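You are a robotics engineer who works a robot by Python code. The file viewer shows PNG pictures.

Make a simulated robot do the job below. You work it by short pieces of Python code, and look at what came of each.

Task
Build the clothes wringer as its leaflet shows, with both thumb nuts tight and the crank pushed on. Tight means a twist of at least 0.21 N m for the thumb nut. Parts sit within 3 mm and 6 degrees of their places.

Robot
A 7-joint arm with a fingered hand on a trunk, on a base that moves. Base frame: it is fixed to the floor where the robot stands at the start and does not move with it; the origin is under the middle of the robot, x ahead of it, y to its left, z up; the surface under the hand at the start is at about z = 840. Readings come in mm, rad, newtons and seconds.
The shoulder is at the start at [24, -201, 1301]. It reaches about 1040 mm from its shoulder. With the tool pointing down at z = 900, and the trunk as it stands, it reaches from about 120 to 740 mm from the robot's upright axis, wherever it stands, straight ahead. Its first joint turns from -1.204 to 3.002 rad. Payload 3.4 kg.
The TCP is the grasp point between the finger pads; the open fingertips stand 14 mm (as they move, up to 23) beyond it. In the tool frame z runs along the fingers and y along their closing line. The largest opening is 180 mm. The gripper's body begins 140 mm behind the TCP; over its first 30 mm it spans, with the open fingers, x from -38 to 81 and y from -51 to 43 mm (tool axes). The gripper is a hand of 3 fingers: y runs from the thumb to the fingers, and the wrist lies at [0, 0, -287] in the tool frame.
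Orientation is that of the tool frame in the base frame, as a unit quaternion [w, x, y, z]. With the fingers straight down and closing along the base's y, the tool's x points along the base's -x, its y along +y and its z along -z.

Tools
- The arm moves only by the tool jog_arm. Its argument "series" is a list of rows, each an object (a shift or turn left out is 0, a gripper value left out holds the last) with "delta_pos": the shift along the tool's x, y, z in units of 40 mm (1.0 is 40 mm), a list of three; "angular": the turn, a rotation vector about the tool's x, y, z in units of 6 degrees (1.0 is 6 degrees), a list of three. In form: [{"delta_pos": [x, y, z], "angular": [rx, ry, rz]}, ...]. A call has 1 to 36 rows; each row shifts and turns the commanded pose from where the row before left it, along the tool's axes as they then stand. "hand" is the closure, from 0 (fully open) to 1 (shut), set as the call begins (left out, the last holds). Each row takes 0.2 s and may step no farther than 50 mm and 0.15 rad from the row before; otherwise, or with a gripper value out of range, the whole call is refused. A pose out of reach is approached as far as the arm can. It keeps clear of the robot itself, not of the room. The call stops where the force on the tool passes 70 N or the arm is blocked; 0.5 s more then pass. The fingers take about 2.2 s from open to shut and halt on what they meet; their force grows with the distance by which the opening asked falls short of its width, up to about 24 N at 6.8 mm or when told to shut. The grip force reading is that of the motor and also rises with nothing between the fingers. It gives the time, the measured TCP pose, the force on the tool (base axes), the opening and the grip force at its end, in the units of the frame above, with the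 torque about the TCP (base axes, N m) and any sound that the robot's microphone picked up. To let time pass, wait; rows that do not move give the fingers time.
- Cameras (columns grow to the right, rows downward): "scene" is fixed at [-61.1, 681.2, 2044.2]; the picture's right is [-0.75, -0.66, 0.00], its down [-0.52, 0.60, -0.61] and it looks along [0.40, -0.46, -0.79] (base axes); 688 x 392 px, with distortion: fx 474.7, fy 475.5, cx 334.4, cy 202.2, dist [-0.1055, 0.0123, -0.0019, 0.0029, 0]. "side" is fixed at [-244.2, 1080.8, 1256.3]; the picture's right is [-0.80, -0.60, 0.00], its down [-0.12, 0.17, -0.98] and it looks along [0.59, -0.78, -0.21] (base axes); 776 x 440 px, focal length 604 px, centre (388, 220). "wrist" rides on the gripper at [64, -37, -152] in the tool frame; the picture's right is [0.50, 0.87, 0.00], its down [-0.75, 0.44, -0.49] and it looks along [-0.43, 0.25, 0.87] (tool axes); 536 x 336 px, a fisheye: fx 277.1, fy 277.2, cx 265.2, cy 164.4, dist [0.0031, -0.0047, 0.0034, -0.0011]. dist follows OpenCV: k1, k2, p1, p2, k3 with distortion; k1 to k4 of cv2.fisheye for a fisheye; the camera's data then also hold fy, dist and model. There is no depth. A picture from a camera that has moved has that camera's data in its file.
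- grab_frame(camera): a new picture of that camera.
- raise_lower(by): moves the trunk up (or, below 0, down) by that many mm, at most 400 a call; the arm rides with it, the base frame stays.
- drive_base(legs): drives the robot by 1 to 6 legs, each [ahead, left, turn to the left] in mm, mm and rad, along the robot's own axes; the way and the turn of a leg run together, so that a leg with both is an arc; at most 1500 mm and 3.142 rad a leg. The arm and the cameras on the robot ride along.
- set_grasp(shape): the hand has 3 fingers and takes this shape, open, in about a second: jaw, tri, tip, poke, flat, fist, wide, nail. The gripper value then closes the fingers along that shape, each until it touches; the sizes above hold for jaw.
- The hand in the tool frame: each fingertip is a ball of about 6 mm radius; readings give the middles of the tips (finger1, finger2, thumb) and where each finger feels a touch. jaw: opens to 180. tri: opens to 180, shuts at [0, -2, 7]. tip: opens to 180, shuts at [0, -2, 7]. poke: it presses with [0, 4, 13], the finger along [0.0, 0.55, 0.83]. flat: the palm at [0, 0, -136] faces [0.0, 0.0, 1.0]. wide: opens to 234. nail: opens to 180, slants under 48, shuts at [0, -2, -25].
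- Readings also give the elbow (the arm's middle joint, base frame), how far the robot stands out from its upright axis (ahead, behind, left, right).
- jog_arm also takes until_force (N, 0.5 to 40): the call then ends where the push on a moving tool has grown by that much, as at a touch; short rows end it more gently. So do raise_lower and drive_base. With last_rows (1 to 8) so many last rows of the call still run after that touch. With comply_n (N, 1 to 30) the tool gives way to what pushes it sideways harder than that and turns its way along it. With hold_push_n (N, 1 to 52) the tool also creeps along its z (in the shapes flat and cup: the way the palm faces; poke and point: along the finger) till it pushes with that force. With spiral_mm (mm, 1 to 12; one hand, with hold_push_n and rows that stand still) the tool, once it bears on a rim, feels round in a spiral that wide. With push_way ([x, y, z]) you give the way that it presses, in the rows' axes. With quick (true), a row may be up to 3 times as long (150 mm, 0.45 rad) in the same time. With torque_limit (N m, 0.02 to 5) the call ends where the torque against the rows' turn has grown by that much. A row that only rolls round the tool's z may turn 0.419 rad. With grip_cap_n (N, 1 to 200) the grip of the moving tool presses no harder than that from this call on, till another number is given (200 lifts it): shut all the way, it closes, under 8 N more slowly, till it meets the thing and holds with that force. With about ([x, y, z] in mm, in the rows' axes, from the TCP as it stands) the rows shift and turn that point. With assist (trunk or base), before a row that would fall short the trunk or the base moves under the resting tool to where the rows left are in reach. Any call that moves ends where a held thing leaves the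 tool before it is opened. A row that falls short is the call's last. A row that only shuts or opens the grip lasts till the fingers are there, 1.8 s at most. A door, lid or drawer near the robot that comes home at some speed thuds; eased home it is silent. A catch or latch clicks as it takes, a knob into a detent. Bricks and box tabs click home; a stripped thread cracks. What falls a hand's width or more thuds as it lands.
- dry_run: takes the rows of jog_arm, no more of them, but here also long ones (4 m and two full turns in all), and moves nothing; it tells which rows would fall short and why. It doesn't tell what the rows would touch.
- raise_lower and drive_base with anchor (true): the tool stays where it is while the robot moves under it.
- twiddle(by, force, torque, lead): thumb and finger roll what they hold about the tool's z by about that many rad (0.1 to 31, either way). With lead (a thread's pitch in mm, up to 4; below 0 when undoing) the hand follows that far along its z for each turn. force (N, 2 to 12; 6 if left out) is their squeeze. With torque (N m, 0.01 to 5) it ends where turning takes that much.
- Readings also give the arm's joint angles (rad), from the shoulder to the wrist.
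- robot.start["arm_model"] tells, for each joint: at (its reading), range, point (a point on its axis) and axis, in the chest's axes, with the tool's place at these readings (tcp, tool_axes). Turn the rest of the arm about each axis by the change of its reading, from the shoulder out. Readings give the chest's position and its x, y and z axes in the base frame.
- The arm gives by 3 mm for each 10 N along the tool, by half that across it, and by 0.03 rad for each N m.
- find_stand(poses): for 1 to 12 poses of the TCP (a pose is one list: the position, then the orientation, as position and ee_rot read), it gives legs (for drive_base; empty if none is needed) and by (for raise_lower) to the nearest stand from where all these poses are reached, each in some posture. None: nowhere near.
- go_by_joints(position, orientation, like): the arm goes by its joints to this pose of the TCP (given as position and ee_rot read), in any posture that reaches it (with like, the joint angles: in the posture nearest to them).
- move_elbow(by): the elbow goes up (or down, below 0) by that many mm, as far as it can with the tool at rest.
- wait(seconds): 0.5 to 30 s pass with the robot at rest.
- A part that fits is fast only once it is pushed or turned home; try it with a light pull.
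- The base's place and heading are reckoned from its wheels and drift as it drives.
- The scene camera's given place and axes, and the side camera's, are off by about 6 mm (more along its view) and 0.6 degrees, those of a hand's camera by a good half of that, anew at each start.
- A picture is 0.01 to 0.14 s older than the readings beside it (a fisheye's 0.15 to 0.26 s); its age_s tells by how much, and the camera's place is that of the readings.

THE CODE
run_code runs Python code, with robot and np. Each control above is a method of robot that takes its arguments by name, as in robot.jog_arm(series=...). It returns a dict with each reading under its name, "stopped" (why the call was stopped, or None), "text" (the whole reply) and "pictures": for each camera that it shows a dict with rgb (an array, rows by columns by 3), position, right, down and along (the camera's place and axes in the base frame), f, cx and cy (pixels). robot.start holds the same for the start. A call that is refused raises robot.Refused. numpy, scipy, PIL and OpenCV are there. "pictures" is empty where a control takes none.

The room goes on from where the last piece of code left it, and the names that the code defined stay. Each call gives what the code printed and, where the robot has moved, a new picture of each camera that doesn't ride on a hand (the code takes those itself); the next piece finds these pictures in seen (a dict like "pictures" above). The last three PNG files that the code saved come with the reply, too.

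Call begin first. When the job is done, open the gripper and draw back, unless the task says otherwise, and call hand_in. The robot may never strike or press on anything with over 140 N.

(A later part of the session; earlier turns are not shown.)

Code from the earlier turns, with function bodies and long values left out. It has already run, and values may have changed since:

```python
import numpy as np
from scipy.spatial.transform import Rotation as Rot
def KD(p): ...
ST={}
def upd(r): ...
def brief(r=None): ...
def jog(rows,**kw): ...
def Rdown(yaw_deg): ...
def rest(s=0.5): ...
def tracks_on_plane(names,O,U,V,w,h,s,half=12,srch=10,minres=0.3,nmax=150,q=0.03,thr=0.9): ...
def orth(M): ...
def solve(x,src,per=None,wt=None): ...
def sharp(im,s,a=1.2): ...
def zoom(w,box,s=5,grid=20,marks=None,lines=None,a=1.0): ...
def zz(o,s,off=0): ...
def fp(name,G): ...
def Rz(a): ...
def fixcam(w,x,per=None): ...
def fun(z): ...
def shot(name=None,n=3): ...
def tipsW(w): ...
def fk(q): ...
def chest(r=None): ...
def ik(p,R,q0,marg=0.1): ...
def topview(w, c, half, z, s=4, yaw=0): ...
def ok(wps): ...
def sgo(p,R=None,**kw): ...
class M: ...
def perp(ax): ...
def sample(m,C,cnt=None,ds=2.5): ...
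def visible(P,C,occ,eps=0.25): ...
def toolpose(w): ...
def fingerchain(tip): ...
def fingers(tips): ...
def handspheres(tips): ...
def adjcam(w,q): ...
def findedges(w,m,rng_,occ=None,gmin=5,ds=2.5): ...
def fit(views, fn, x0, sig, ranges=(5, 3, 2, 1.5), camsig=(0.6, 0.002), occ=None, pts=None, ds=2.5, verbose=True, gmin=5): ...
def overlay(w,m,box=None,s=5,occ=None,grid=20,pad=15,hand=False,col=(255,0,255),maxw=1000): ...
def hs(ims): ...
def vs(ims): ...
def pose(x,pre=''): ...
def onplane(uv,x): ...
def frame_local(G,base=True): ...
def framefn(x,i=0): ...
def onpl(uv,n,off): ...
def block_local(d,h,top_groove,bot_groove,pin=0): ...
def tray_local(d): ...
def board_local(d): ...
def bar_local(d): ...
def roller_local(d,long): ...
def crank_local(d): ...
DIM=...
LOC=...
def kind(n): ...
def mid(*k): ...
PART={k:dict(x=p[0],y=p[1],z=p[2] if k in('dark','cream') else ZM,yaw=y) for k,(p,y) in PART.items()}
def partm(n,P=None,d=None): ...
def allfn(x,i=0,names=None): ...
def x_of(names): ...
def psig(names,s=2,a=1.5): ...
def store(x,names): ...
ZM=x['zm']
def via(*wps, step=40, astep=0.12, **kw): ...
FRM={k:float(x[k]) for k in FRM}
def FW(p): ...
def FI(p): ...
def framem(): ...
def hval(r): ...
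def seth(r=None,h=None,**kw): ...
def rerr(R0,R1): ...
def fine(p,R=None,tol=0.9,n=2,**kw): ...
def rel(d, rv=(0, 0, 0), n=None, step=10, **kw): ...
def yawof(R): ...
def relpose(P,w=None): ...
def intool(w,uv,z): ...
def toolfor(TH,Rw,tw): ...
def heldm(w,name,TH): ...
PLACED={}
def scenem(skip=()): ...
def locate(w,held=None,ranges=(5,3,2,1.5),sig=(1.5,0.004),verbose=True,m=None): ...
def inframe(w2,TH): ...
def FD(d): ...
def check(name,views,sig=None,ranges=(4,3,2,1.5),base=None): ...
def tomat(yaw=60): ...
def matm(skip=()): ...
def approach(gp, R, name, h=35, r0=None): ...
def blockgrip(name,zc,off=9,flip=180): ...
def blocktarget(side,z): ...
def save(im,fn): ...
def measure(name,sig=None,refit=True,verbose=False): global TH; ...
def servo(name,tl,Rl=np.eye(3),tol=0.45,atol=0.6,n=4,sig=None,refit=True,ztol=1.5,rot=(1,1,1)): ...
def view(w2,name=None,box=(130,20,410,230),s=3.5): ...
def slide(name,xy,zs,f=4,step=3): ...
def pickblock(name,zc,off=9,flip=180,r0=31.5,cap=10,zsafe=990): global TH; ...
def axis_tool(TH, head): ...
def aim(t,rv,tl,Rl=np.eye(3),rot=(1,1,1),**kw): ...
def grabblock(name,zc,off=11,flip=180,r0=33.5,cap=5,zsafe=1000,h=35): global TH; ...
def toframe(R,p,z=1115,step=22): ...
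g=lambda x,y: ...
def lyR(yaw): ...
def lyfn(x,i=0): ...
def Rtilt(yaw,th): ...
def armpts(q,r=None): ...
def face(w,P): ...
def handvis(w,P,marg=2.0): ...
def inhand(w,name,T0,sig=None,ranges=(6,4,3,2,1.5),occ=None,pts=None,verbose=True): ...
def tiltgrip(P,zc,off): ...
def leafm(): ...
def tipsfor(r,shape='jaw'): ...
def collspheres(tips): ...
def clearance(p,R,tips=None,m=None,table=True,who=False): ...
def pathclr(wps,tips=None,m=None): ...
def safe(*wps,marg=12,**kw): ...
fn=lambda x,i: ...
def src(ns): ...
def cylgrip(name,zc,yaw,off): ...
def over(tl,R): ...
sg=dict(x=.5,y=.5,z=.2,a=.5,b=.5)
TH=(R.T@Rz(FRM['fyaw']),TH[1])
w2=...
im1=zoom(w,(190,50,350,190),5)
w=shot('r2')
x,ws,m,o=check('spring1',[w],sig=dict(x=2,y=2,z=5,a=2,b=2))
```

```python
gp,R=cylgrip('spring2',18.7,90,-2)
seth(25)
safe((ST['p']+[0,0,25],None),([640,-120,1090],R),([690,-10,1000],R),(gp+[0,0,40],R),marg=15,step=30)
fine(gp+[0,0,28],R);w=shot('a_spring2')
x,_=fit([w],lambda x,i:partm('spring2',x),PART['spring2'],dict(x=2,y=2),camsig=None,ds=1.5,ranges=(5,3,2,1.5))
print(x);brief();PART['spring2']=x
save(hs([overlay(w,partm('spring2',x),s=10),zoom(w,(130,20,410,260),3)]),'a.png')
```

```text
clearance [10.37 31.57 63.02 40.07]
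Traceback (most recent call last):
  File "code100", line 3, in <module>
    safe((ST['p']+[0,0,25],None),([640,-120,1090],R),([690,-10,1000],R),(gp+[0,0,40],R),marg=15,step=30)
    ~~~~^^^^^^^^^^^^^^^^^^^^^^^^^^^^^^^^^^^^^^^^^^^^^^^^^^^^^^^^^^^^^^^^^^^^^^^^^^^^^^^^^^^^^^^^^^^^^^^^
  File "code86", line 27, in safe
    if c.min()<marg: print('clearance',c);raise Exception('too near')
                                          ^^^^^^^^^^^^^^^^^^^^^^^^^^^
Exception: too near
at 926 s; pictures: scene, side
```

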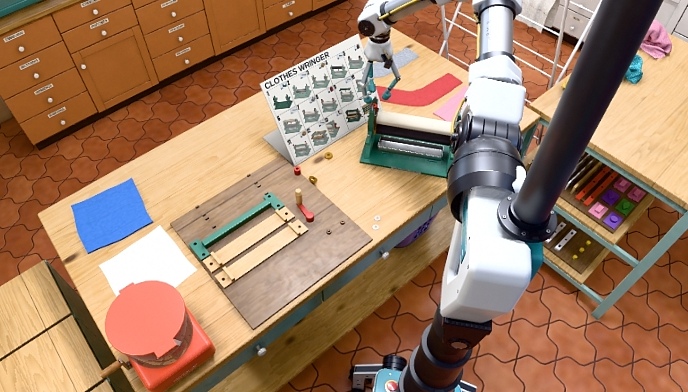

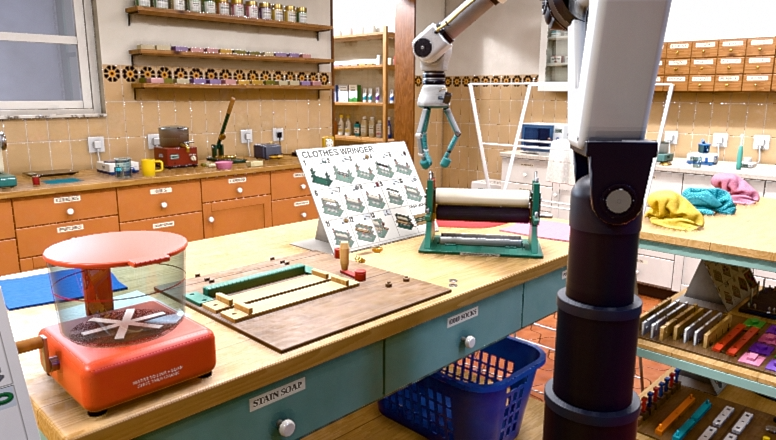

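```python
safe((ST['p']+[0,0,25],None),([640,-120,1090],R),([690,-10,1000],R),(gp+[0,0,40],R),marg=9,step=30)
fine(gp+[0,0,28],R);w=shot('a_spring2')
x,_=fit([w],lambda x,i:partm('spring2',x),PART['spring2'],dict(x=2,y=2),camsig=None,ds=1.5,ranges=(5,3,2,1.5))
print(x);brief();PART['spring2']=x
save(hs([overlay(w,partm('spring2',x),s=10),zoom(w,(130,20,410,260),3)]),'a.png')
```

```text
fit x=732.76(0.10) y=-19.61(0.09) | n=131 med=0.23
{'x': np.float64(732.7624123322569), 'y': np.float64(-19.60772162281576), 'z': np.float64(849.7743620388777), 'yaw': 0}
t=933.7 p=[731.9, -24.0, 903.5] z=[ 0.  0. -1.] y=[-0.  1.  0.] F=[-0.5, 0.7, 0.0] T=[-0.02, 0.0, 0.0] w=38.2 ff=0.1 {'mean force': [0.02, -0.2, 0.26]}
at 934 s; pictures: scene, side, a.png
```

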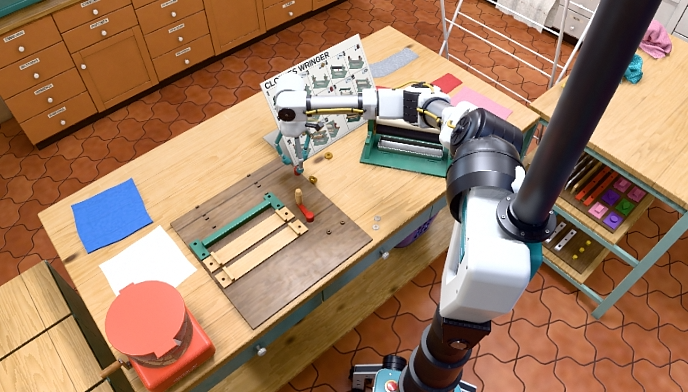

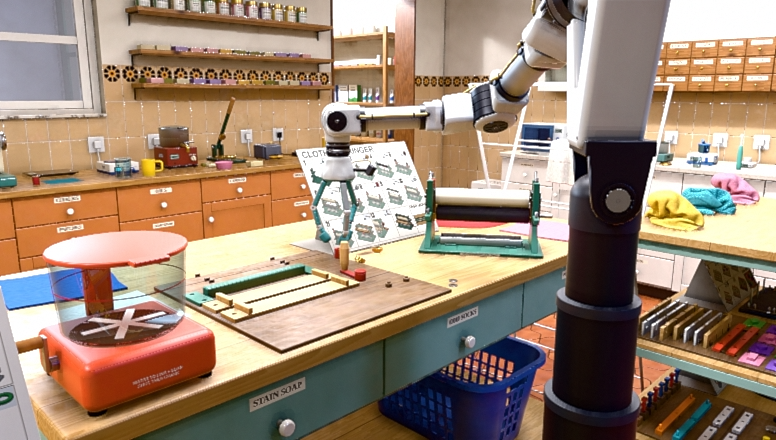

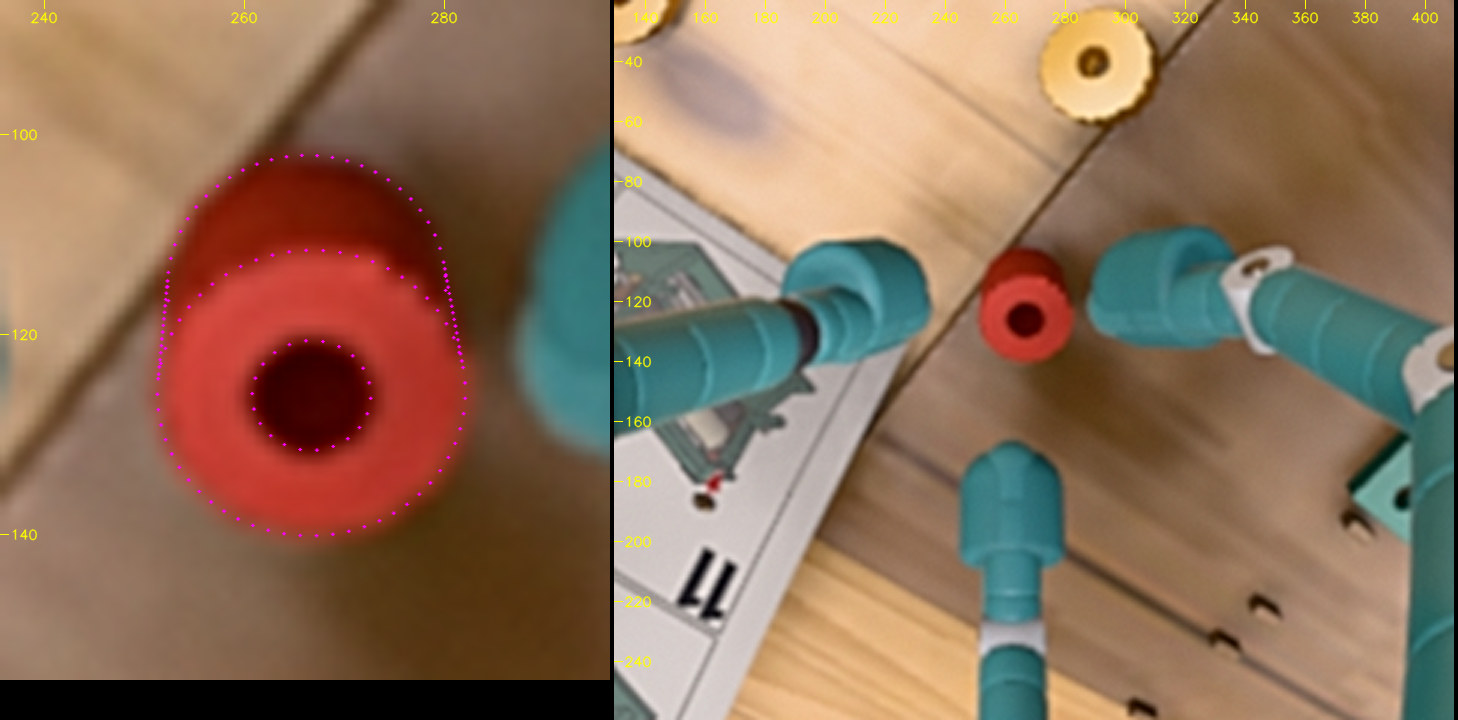

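```python
print(ST['r']['elbow'],ST['r']['joint angles'])
r=upd(robot.move_elbow(by=200));brief();print(r['elbow'],r['joint angles'])
gp,R=cylgrip('spring2',18.7,90,-2)
fine(gp+[0,0,22],R);w=shot('a_spring2')
x,_=fit([w],lambda x,i:partm('spring2',x),PART['spring2'],dict(x=2,y=2),camsig=None,ds=1.5,ranges=(5,3,2,1.5));PART['spring2']=x
gp,R=cylgrip('spring2',18.7,90,-2)
r=rel(gp-ST['p'],rerr(ST['R'],R),step=8,until_force=3);brief()
w=shot('g0');T0=relpose(PART['spring2'],w);T1,m=inhand(w,'spring2',T0,sig=dict(x=2,y=2,z=1));print(T0[1],T1[1],ST['r']['elbow'])
save(overlay(w,m,s=10),'b.png')
```

```text
[396.1, -178.9, 1226.5] [0.445, 1.0, -0.51, 1.473, 1.059, -1.522, -0.866]
t=936.8 p=[733.4, -23.2, 904.4] z=[-0.  0. -1.] y=[-0.  1.  0.] F=[0.0, -0.7, -0.5] T=[0.01, 0.0, 0.0] w=38.2 ff=0.2
[472.3, -152.0, 1427.1] [1.653, 1.091, -2.374, 1.464, 1.709, -0.85, -0.74]
fit x=731.74(0.10) y=-20.60(0.09) | n=132 med=0.21
t=941.0 p=[731.7, -21.8, 876.7] z=[ 0.   -0.01 -1.  ] y=[-0.    1.   -0.01] F=[0.5, -0.3, -0.2] T=[0.0, 0.02, -0.03] w=38.2 ff=0.1 {"joints allow a turn about the tool's z of": [3.665, -2.269]}
fit x=0.13(0.27) y=0.57(0.16) z=-0.70(0.67) | n=130 med=0.24
[-0.8   0.3  27.64] [-0.67  0.87 26.94] [465.9, -155.2, 1389.0]
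at 941 s; pictures: scene, side, b.png
```

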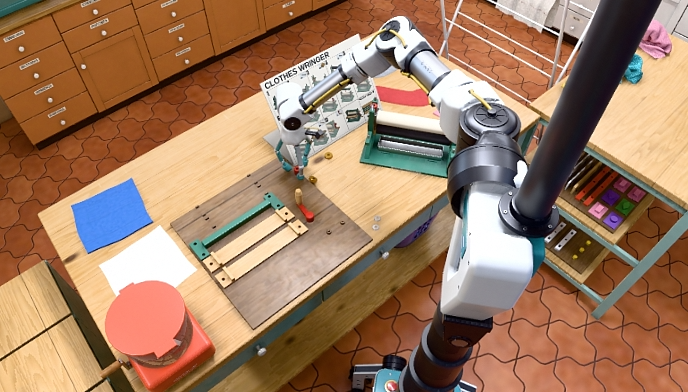

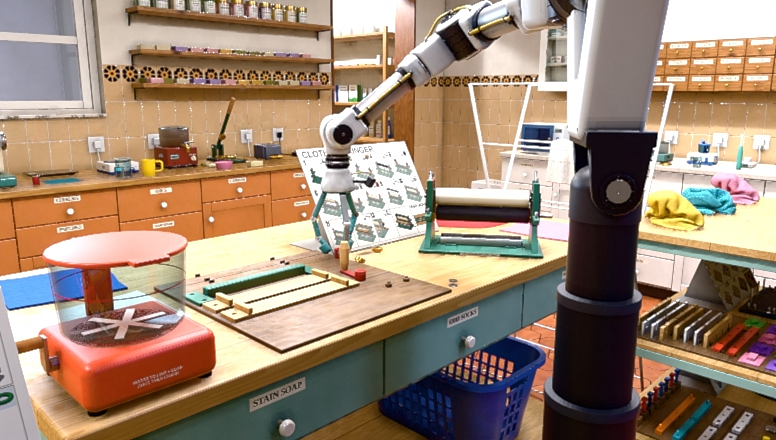

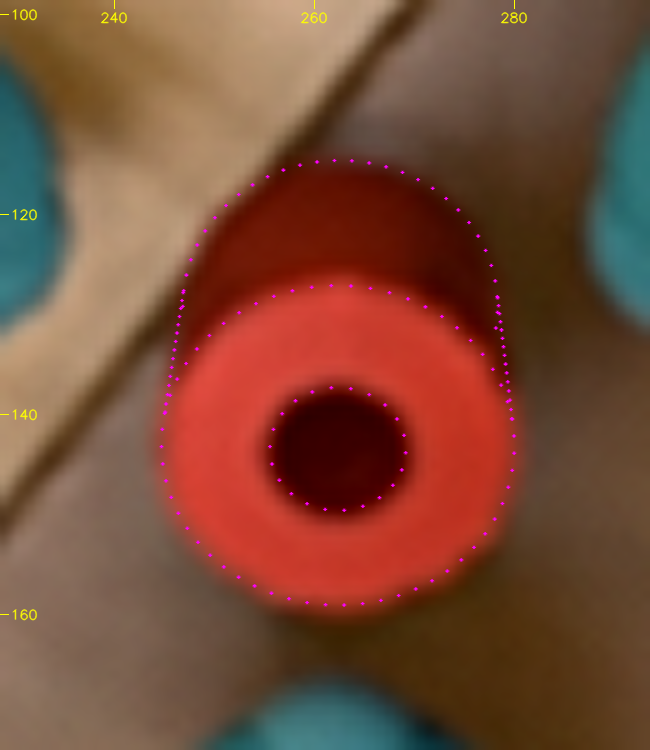

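```python
rel(ST['R']@[-0.7,-0.7,1.0]);brief()
r=jog([{}]*10,hand=1.0,grip_cap_n=5);brief();print(r['fingertips'],r.get('touch'))
w=shot('g');TH,m=inhand(w,'spring2',(T1[0],np.array([0.3,2,ST['p'][2]-ZM])),sig=dict(x=2,y=2,z=.5,a=1,b=1));print(TH[1])
rel([0,0,3],step=3)
for i in range(2):
    rest(2);w=shot('g2');TH,m=inhand(w,'spring2',TH,sig=dict(x=1,y=1,z=.5,a=1,b=1),ranges=(3,2,1.5));print(TH[1],ST['r']['fingertips'],ST['r'].get('touch'),ST['r']['finger_force'])
save(overlay(w,m,s=10),'b.png')
```

```text
t=942.0 p=[733.0, -23.2, 875.9] z=[ 0.   -0.01 -1.  ] y=[-0.    1.   -0.01] F=[-0.4, 0.3, 0.0] T=[-0.01, -0.01, -0.02] w=38.2 ff=0.0 {"joints allow a turn about the tool's z of": [3.84, -2.269]}
t=945.1 p=[733.2, -23.2, 875.9] z=[ 0.   -0.01 -1.  ] y=[-0.    1.   -0.01] F=[-0.2, 0.0, 0.0] T=[0.0, -0.01, -0.01] w=17.8 ff=4.9 {'mean force': [-0.05, -0.04, -0.03], 'touch': [[9.8, 5.1, 6.9], [-8.2, 6.6, 7.8], [1.2, -8.6, 7.2]], "joints allow a turn about the tool's z of": [3.84, -2.269]}
[[12.9, 8.1, 7.9], [-13.8, 7.9, 6.7], [-0.1, -13.1, 7.2]] [[9.8, 5.1, 6.9], [-8.2, 6.6, 7.8], [1.2, -8.6, 7.2]]
fit x=-0.61(0.41) y=0.90(0.38) z=-0.17(0.47) a=0.11(0.91) b=0.13(0.86) | n=62 med=0.35
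[-0.31  2.9  25.96]
fit x=0.38(0.35) y=-0.12(0.35) z=-0.18(0.47) a=-0.12(0.85) b=-0.28(0.76) | n=62 med=0.35
[ 0.07  2.78 25.77] [[12.9, 8.1, 7.9], [-13.8, 7.9, 6.7], [-0.1, -13.1, 7.2]] [[10.0, 6.1, 7.3], [-8.2, 6.7, 7.3], [1.3, -8.6, 6.5]] 4.9
fit x=0.08(0.34) y=-0.07(0.35) z=-0.19(0.46) a=-0.05(0.83) b=-0.07(0.74) | n=64 med=0.29
[ 0.14  2.71 25.58] [[12.9, 8.1, 7.9], [-13.8, 7.9, 6.7], [-0.1, -13.1, 7.2]] [[9.7, 5.5, 7.3], [-7.7, 7.7, 7.8], [0.7, -9.3, 7.5]] 5.4
at 952 s; pictures: scene, side, b.png
```

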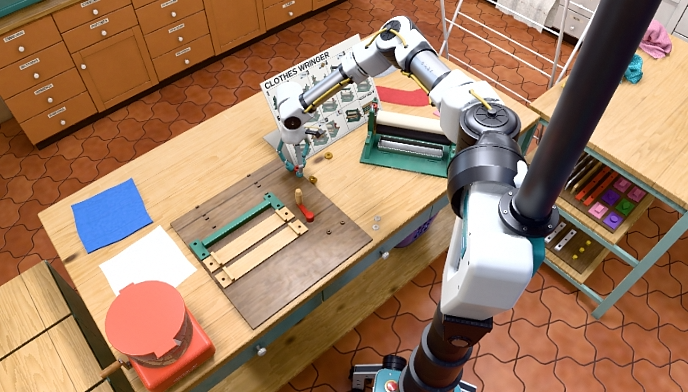

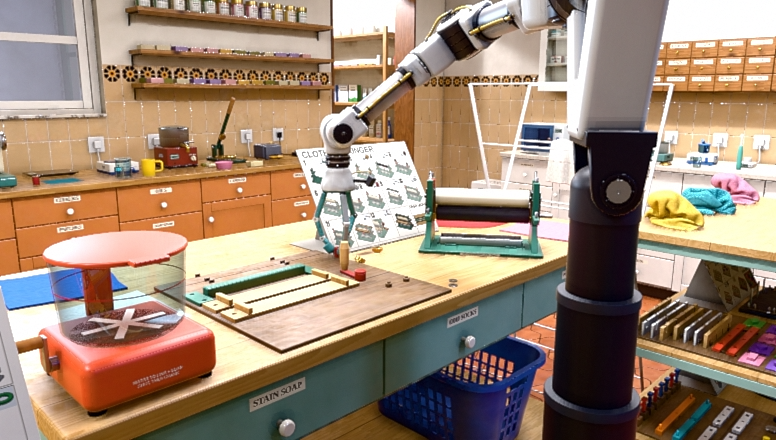

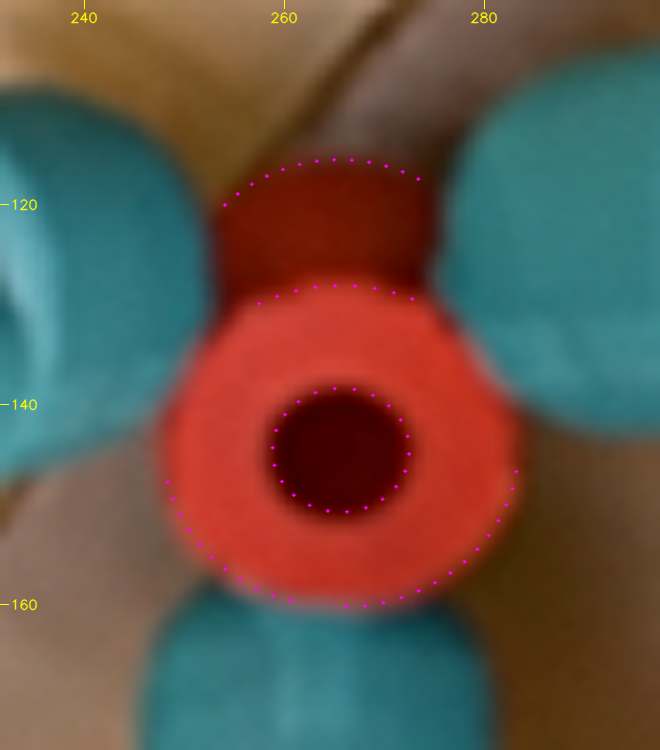

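```python
R=Rdown(27)
TH=(R.T@Rz(FRM['fyaw']),np.array([0.15,2.7,25.9]))
safe((ST['p']+[-5,3,50],None),([660,-20,1040],None),([580,-170,1115],Rdown(50)),(over([137,0,1088],R),R),step=22,astep=0.07,marg=10)
print(ST['r']['elbow'])
fine(over([137,0,1055],R),R,step=12)
t,rv,w2=measure('spring2',sig=sg,verbose=True);print(t,rv,TH[1])
x,_=fit([w2],lambda x,i:LOC['cap'](DIM).tf(Rz(FRM['fyaw']),FW([x['x'],x['y'],x['z']])),dict(zip('xyz',PLACED['cap2'][1])),dict(x=1,y=1,z=1),camsig=None,occ=scenem(('cap2',))+heldm(w2,'spring2',TH),ds=1.5,ranges=(3,2,1.5))
save(view(w2,'spring2',box=(190,50,350,190),s=7),'a.png')
```

```text
[23.4, -330.1, 1373.3]
fit x=-0.29(0.19) y=0.23(0.18) z=-0.05(0.20) a=-0.05(0.43) b=-0.11(0.41) | n=61 med=0.25
fit  | n=1258 med=0.38
[ 136.96   -0.17 1054.05] [ 0.36  0.42 -0.15] [-0.14  2.93 25.85]
fit x=137.42(0.17) y=0.62(0.31) z=981.37(0.89) | n=102 med=0.19
at 963 s; pictures: scene, side, a.png
```

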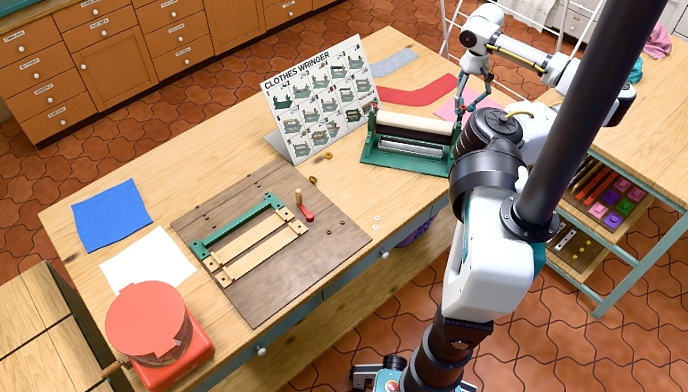

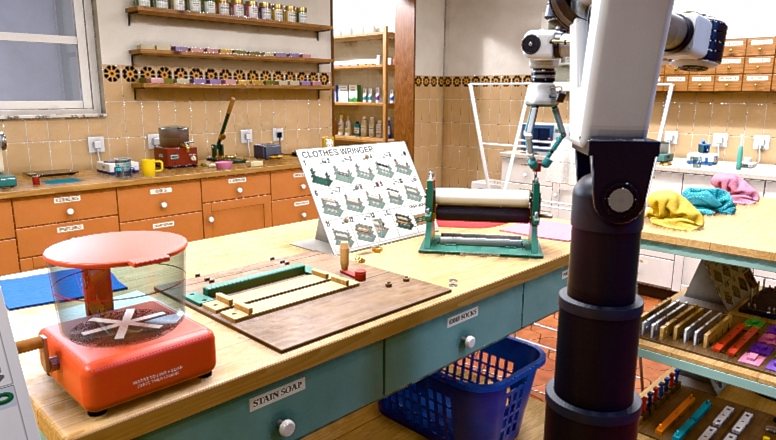

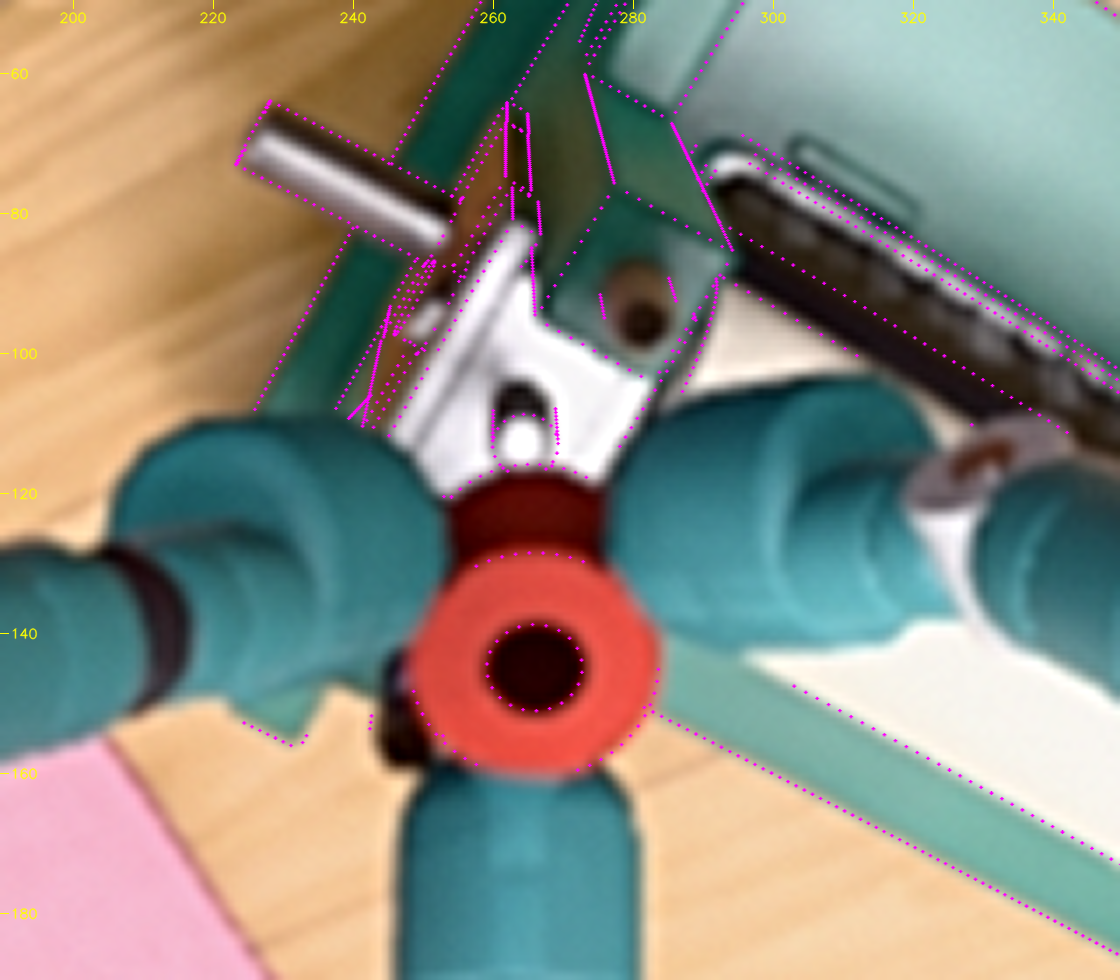

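```python
tg=[137.6,0.1]
r=aim(t,rv,tg+[1030],rot=(0,0,0),step=6,until_force=3);brief()
w2=servo('spring2',tg+[1020.5],sig=sg,rot=(0,0,0),tol=0.4,n=4)
t,rv,w2=measure('spring2',sig=sg);print(t)
for z in (1018,1016,1014.7,1013.5):
    d=np.array([tg[0]-t[0],tg[1]-t[1],z-t[2]]);d[:2]=np.clip(d[:2]*0.7,-1,1)
    r=rel(FD(d),step=1.5,until_force=3);s=r['stopped'];t,rv,w2=measure('spring2',sig=sg);print(z,t,rv,TH[1],ST['r']['mean force'],ST['r'].get('touch'),s)
    if s or abs(ST['r']['mean force'][2])>1: break
save(view(w2,'spring2',box=(190,50,350,190),s=7),'a.png')
```

```text
t=965.0 p=[383.4, -413.7, 1057.8] z=[ 0.01 -0.   -1.  ] y=[0.89 0.45 0.  ] F=[0.1, 0.7, -0.3] T=[0.01, 0.02, 0.02] w=17.4 ff=5.2 {'touch': [[9.6, 7.1, 6.4], [-8.5, 7.0, 7.7], [1.6, -8.4, 6.6]], "joints allow a turn about the tool's z of": [3.491, -2.443]}
  at [ 137.83    0.92 1029.87] turn left [-0. -0.  0.] TH [-0.25  3.   25.81] F [0.49, 0.09, -0.22]
  at [ 137.22   -0.   1020.26] turn left [-0. -0.  0.] TH [-0.28  3.   25.78] F [-0.2, 0.49, -0.24]
[ 137.29   -0.01 1020.35]
1018 [ 137.51    0.13 1018.11] [ 0.69  0.59 -0.13] [-0.36  3.05 25.72] [-0.17, 0.02, -0.32] [[10.3, 6.6, 7.7], [-8.4, 7.0, 6.8], [1.7, -7.8, 6.7]] None
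1016 [ 137.2     0.36 1016.2 ] [ 0.66  0.56 -0.11] [-0.5   3.05 25.69] [0.02, -0.3, -0.3] [[10.6, 7.0, 6.6], [-8.0, 7.0, 6.9], [0.5, -7.4, 6.7]] None
1014.7 [ 137.41   -0.07 1014.88] [ 0.69  0.66 -0.11] [-0.54  2.85 25.66] [0.6, -0.2, 0.59] [[9.6, 6.2, 6.4], [-8.0, 7.4, 5.9], [0.5, -9.4, 7.4]] None
1013.5 [ 137.61    0.55 1013.84] [ 0.62  0.7  -0.09] [-0.7   2.74 25.64] [0.4, -0.65, 1.16] [[11.3, 5.5, 8.2], [-7.9, 6.9, 6.9], [1.6, -8.6, 7.1]] None
at 972 s; pictures: scene, side, a.png
```

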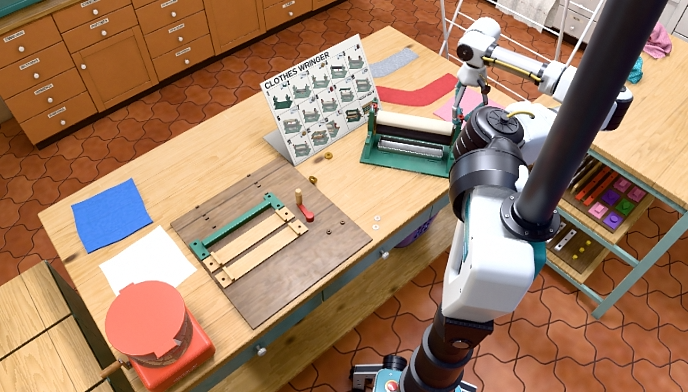

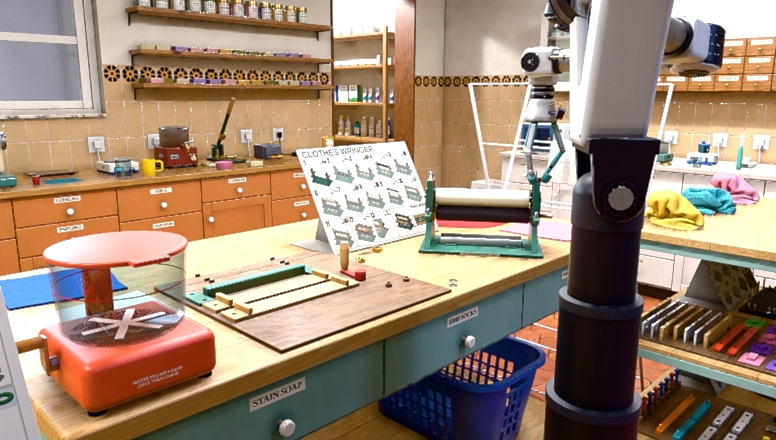

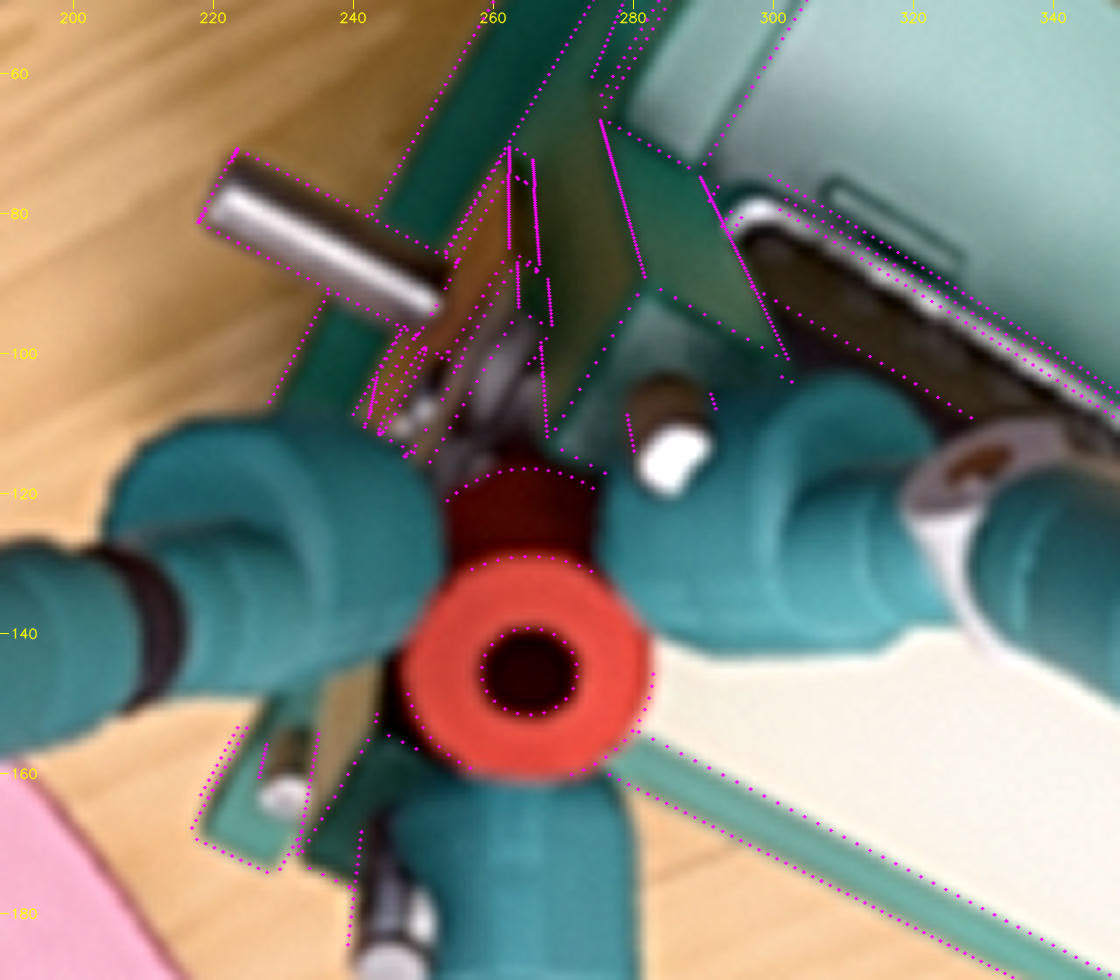

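```python
seth(18.5);brief()
w=shot('r1');im1=zoom(w,(190,50,350,190),5)
rel([0,0,35],step=8,until_force=6);seth(45)
PLACED['spring2']=(np.eye(3),np.array([137.6,0.2,1003.5]))
w=shot('r2');x,ws,m,o=check('spring2',[w],sig=dict(x=2,y=2,z=5,a=2,b=2))
save(hs([im1,overlay(ws[0],m,box=(210,50,330,160),s=7,occ=o)]),'a.png')
```

```text
t=974.4 p=[383.1, -414.2, 1041.6] z=[ 0.01 -0.01 -1.  ] y=[0.89 0.45 0.01] F=[-0.6, -1.4, 3.9] T=[-0.01, 0.02, 0.01] w=24.0 ff=0.1 {'mean force': [-0.75, -1.15, 2.63], 'touch': [[16.2, 6.1, 12.2], [-17.8, 6.9, 11.8], None]}
fit x=137.91(0.32) y=1.03(0.44) z=1003.13(1.49) a=0.37(0.72) b=-0.19(0.67) | n=107 med=0.22
at 979 s; pictures: scene, side, a.png
```

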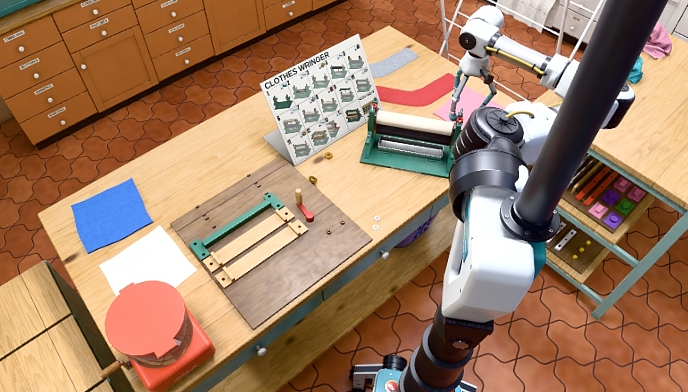

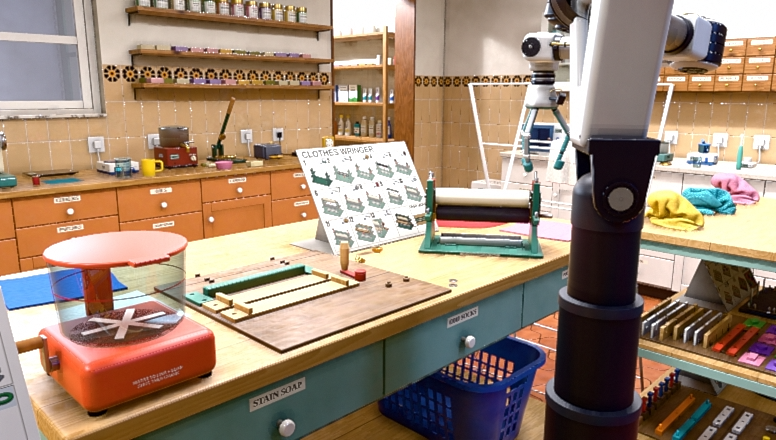

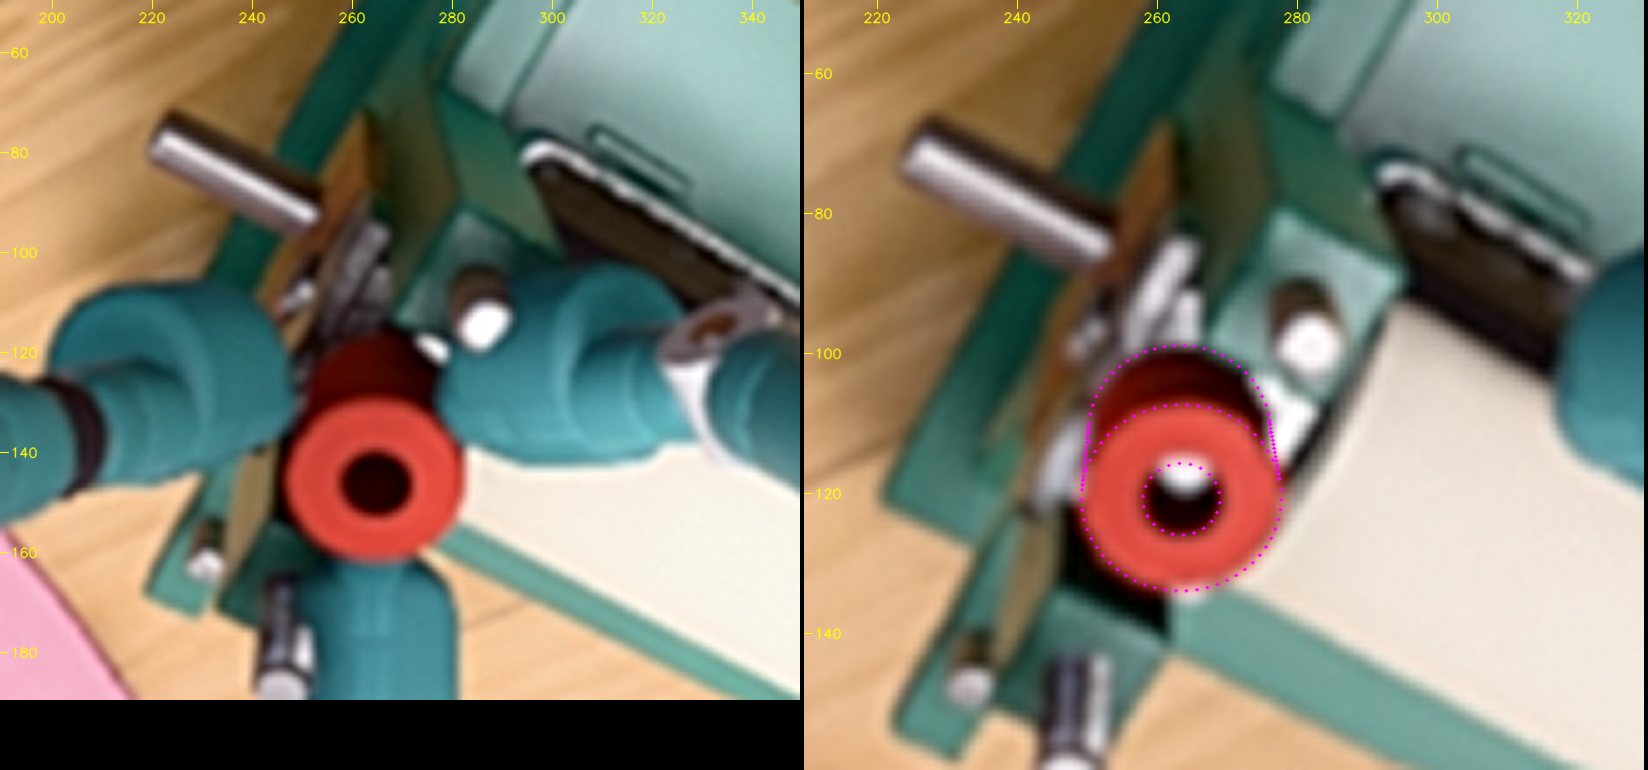

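```python
PLACED['spring2']=(np.eye(3),np.array([137.8,0.6,1003.2]))
P=PART['bar'];R=Rdown(P['yaw']-90);gp=np.array([P['x'],P['y'],ZM+12+7])+R[:,1]*5
print(clearance(gp,R,tipsfor(32),m=matm(('bar',)),who=True))
safe((ST['p']+[0,0,35],None),([560,-200,1115],Rdown(60)),([640,120,1060],Rdown(130)),(gp+[0,0,80],R),marg=9)
print(ST['r']['elbow']);seth(32)
d,e,w2=approach(gp,R,'bar',h=35);print(PART['bar'],ST['r']['elbow'])
save(overlay(w2,matm(),box=(0,0,536,336),s=3,maxw=1700),'a.png')
```

```text
(np.float64(14.830925057399877), (3, [-31.0, 18.0, 3.0], [704.0, 287.0, 866.0]))
[513.8, -25.2, 1374.6]
fit  | n=1354 med=0.21
fit x=722.07(0.05) y=253.24(0.12) yaw=262.30(0.04) | n=561 med=0.40
way [  0.12   1.7  -35.99] turn [-0.21 -0.62 -0.23]
{'x': np.float64(722.0718106892535), 'y': np.float64(253.24367400298058), 'z': 849.7743620388777, 'yaw': np.float64(262.3004359143184)} [513.0, -9.2, 1355.5]
at 990 s; pictures: scene, side, a.png
```

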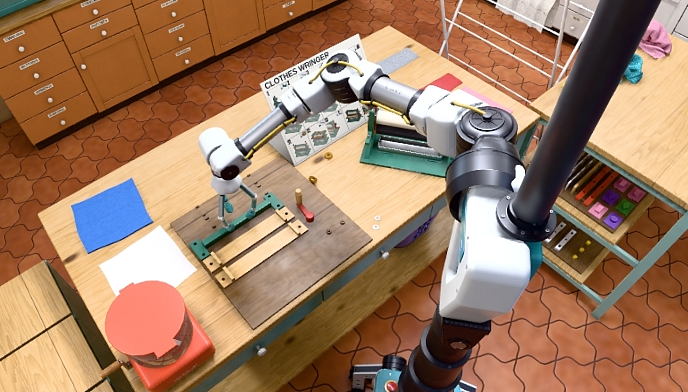

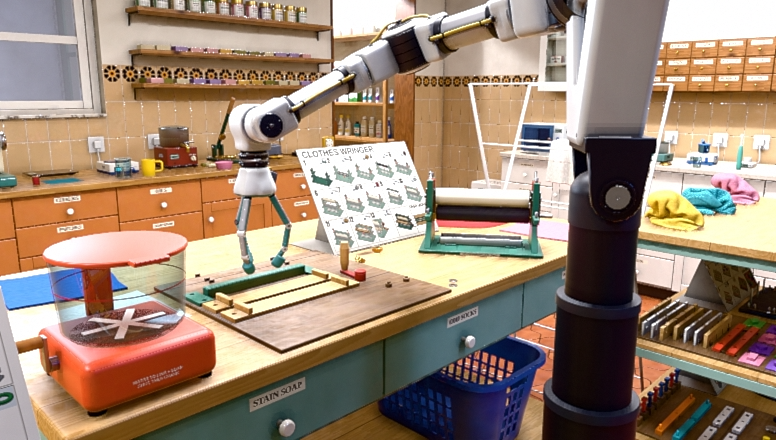

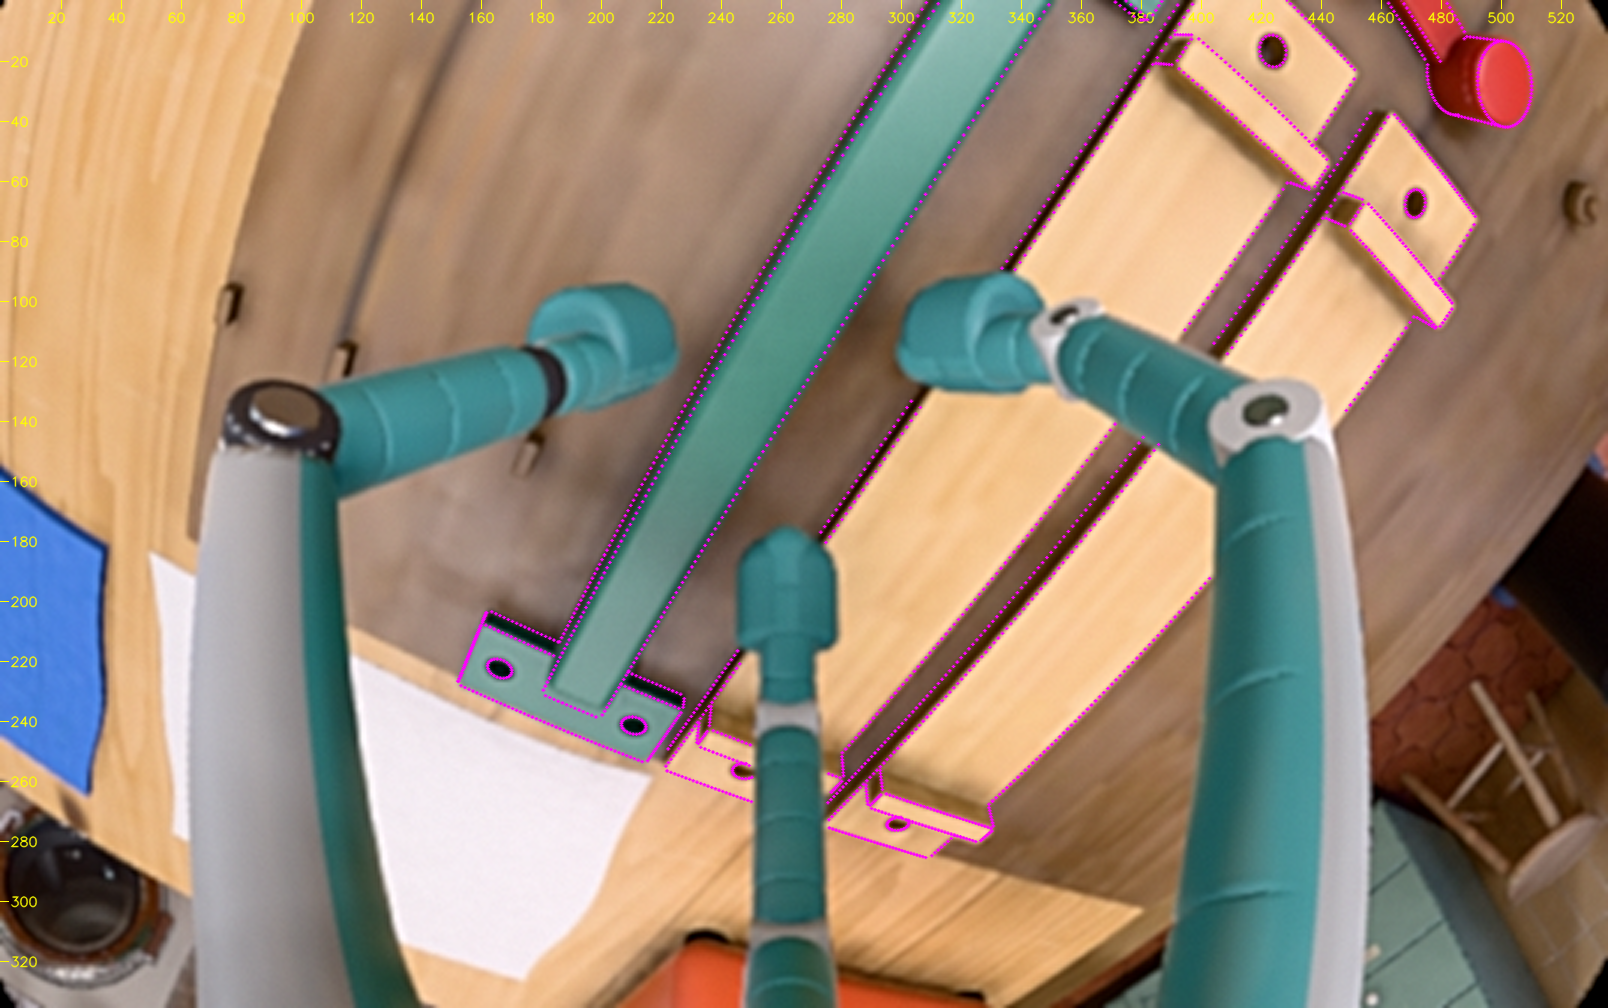

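```python
r=rel(d+[0,0,-1],e,step=8,until_force=3);brief()
w=shot('g0');_,(w2,)=fit([w],lambda x,i:matm(),{},{},camsig=(1.5,0.003),ds=2);T0=relpose(PART['bar'],w2);print(T0[1],np.degrees(Rot.from_matrix(T0[0]).as_rotvec()))
F0=rest(1.5)['mean force']
r=jog([{}]*12,hand=1.0,grip_cap_n=8);brief();print(r['fingertips'],r.get('touch'))
w=shot('g');TH,m=inhand(w,'bar',T0,sig=dict(x=1,y=2,z=.5,a=.5,b=.3,c=2),ranges=(4,3,2,1.5));print(TH[1])
rel([0,0,5],step=3)
for i in range(3):
    rest(3);w=shot('g2');TH,m=inhand(w,'bar',TH,sig=dict(x=1,y=1,z=.7,a=2,b=2,c=1),ranges=(4,3,2,1.5));print(TH[1],np.array(ST['r']['mean force'])-F0,ST['r']['fingertips'],ST['r'].get('touch'),ST['r']['finger_force'])
save(overlay(w,m,box=(100,0,400,290),s=4,maxw=1700),'a.png')
```

```text
t=992.4 p=[715.7, 254.6, 866.8] z=[ 0. -0. -1.] y=[-0.99  0.13 -0.  ] F=[0.0, 0.4, 0.6] T=[0.02, 0.02, 0.0] w=51.4 ff=0.1 {"joints allow a turn about the tool's z of": [4.712, -1.047]}
fit  | n=1269 med=0.23
[-0.16 -5.29 17.31] [179.91   0.35   0.33]
t=997.6 p=[715.2, 254.4, 866.9] z=[ 0. -0. -1.] y=[-0.99  0.13 -0.  ] F=[-1.6, -0.4, -0.6] T=[0.01, 0.01, 0.05] w=22.9 ff=8.4 {'mean force': [-1.41, -0.46, -0.02], 'touch': [[2.0, 4.0, 7.0], [-10.2, 3.9, 5.3], [-0.3, -17.7, 7.1]], "joints allow a turn about the tool's z of": [4.712, -1.047]}
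[[1.9, 8.0, 7.5], [-10.4, 8.8, 6.2], [0.1, -21.9, 7.2]] [[2.0, 4.0, 7.0], [-10.2, 3.9, 5.3], [-0.3, -17.7, 7.1]]
fit x=-0.74(0.46) y=0.12(0.10) z=-0.04(0.42) a=0.35(0.22) b=-0.21(0.18) c=1.09(0.05) | n=358 med=0.47
[-0.9  -5.18 17.27]
fit x=0.37(0.45) y=-0.29(0.13) z=0.02(0.38) a=-2.78(0.30) b=0.03(0.26) c=0.76(0.08) | n=258 med=0.64
[-0.53 -5.47 17.29] [ 0.03  0.   -6.85] [[2.4, 5.4, 7.0], [-13.3, 5.6, 4.9], [-0.1, -23.4, 6.7]] [[2.2, 2.0, 7.1], [-12.6, 1.0, 4.8], [-0.3, -20.8, 7.7]] 8.0
fit x=0.03(0.45) y=-0.00(0.13) z=0.04(0.37) a=-0.28(0.31) b=-0.03(0.25) c=0.09(0.08) | n=264 med=0.60
[-0.5  -5.47 17.34] [-0.39 -0.1  -6.69] [[2.4, 5.4, 7.0], [-13.3, 5.6, 4.9], [-0.1, -23.4, 6.7]] [[1.4, 1.8, 7.0], [-11.9, 0.6, 5.3], [-0.2, -20.2, 7.1]] 7.9
fit x=-0.08(0.45) y=0.16(0.13) z=-0.02(0.40) a=-1.24(0.36) b=-0.21(0.27) c=0.23(0.08) | n=279 med=0.72
[-0.58 -5.31 17.32] [-0.09 -0.17 -6.84] [[2.4, 5.4, 7.0], [-13.3, 5.6, 4.9], [-0.1, -23.4, 6.7]] [[1.9, 2.0, 7.6], [-11.7, 1.4, 5.3], [0.3, -20.1, 6.6]] 8.4
at 1010 s; pictures: scene, side, a.png
```

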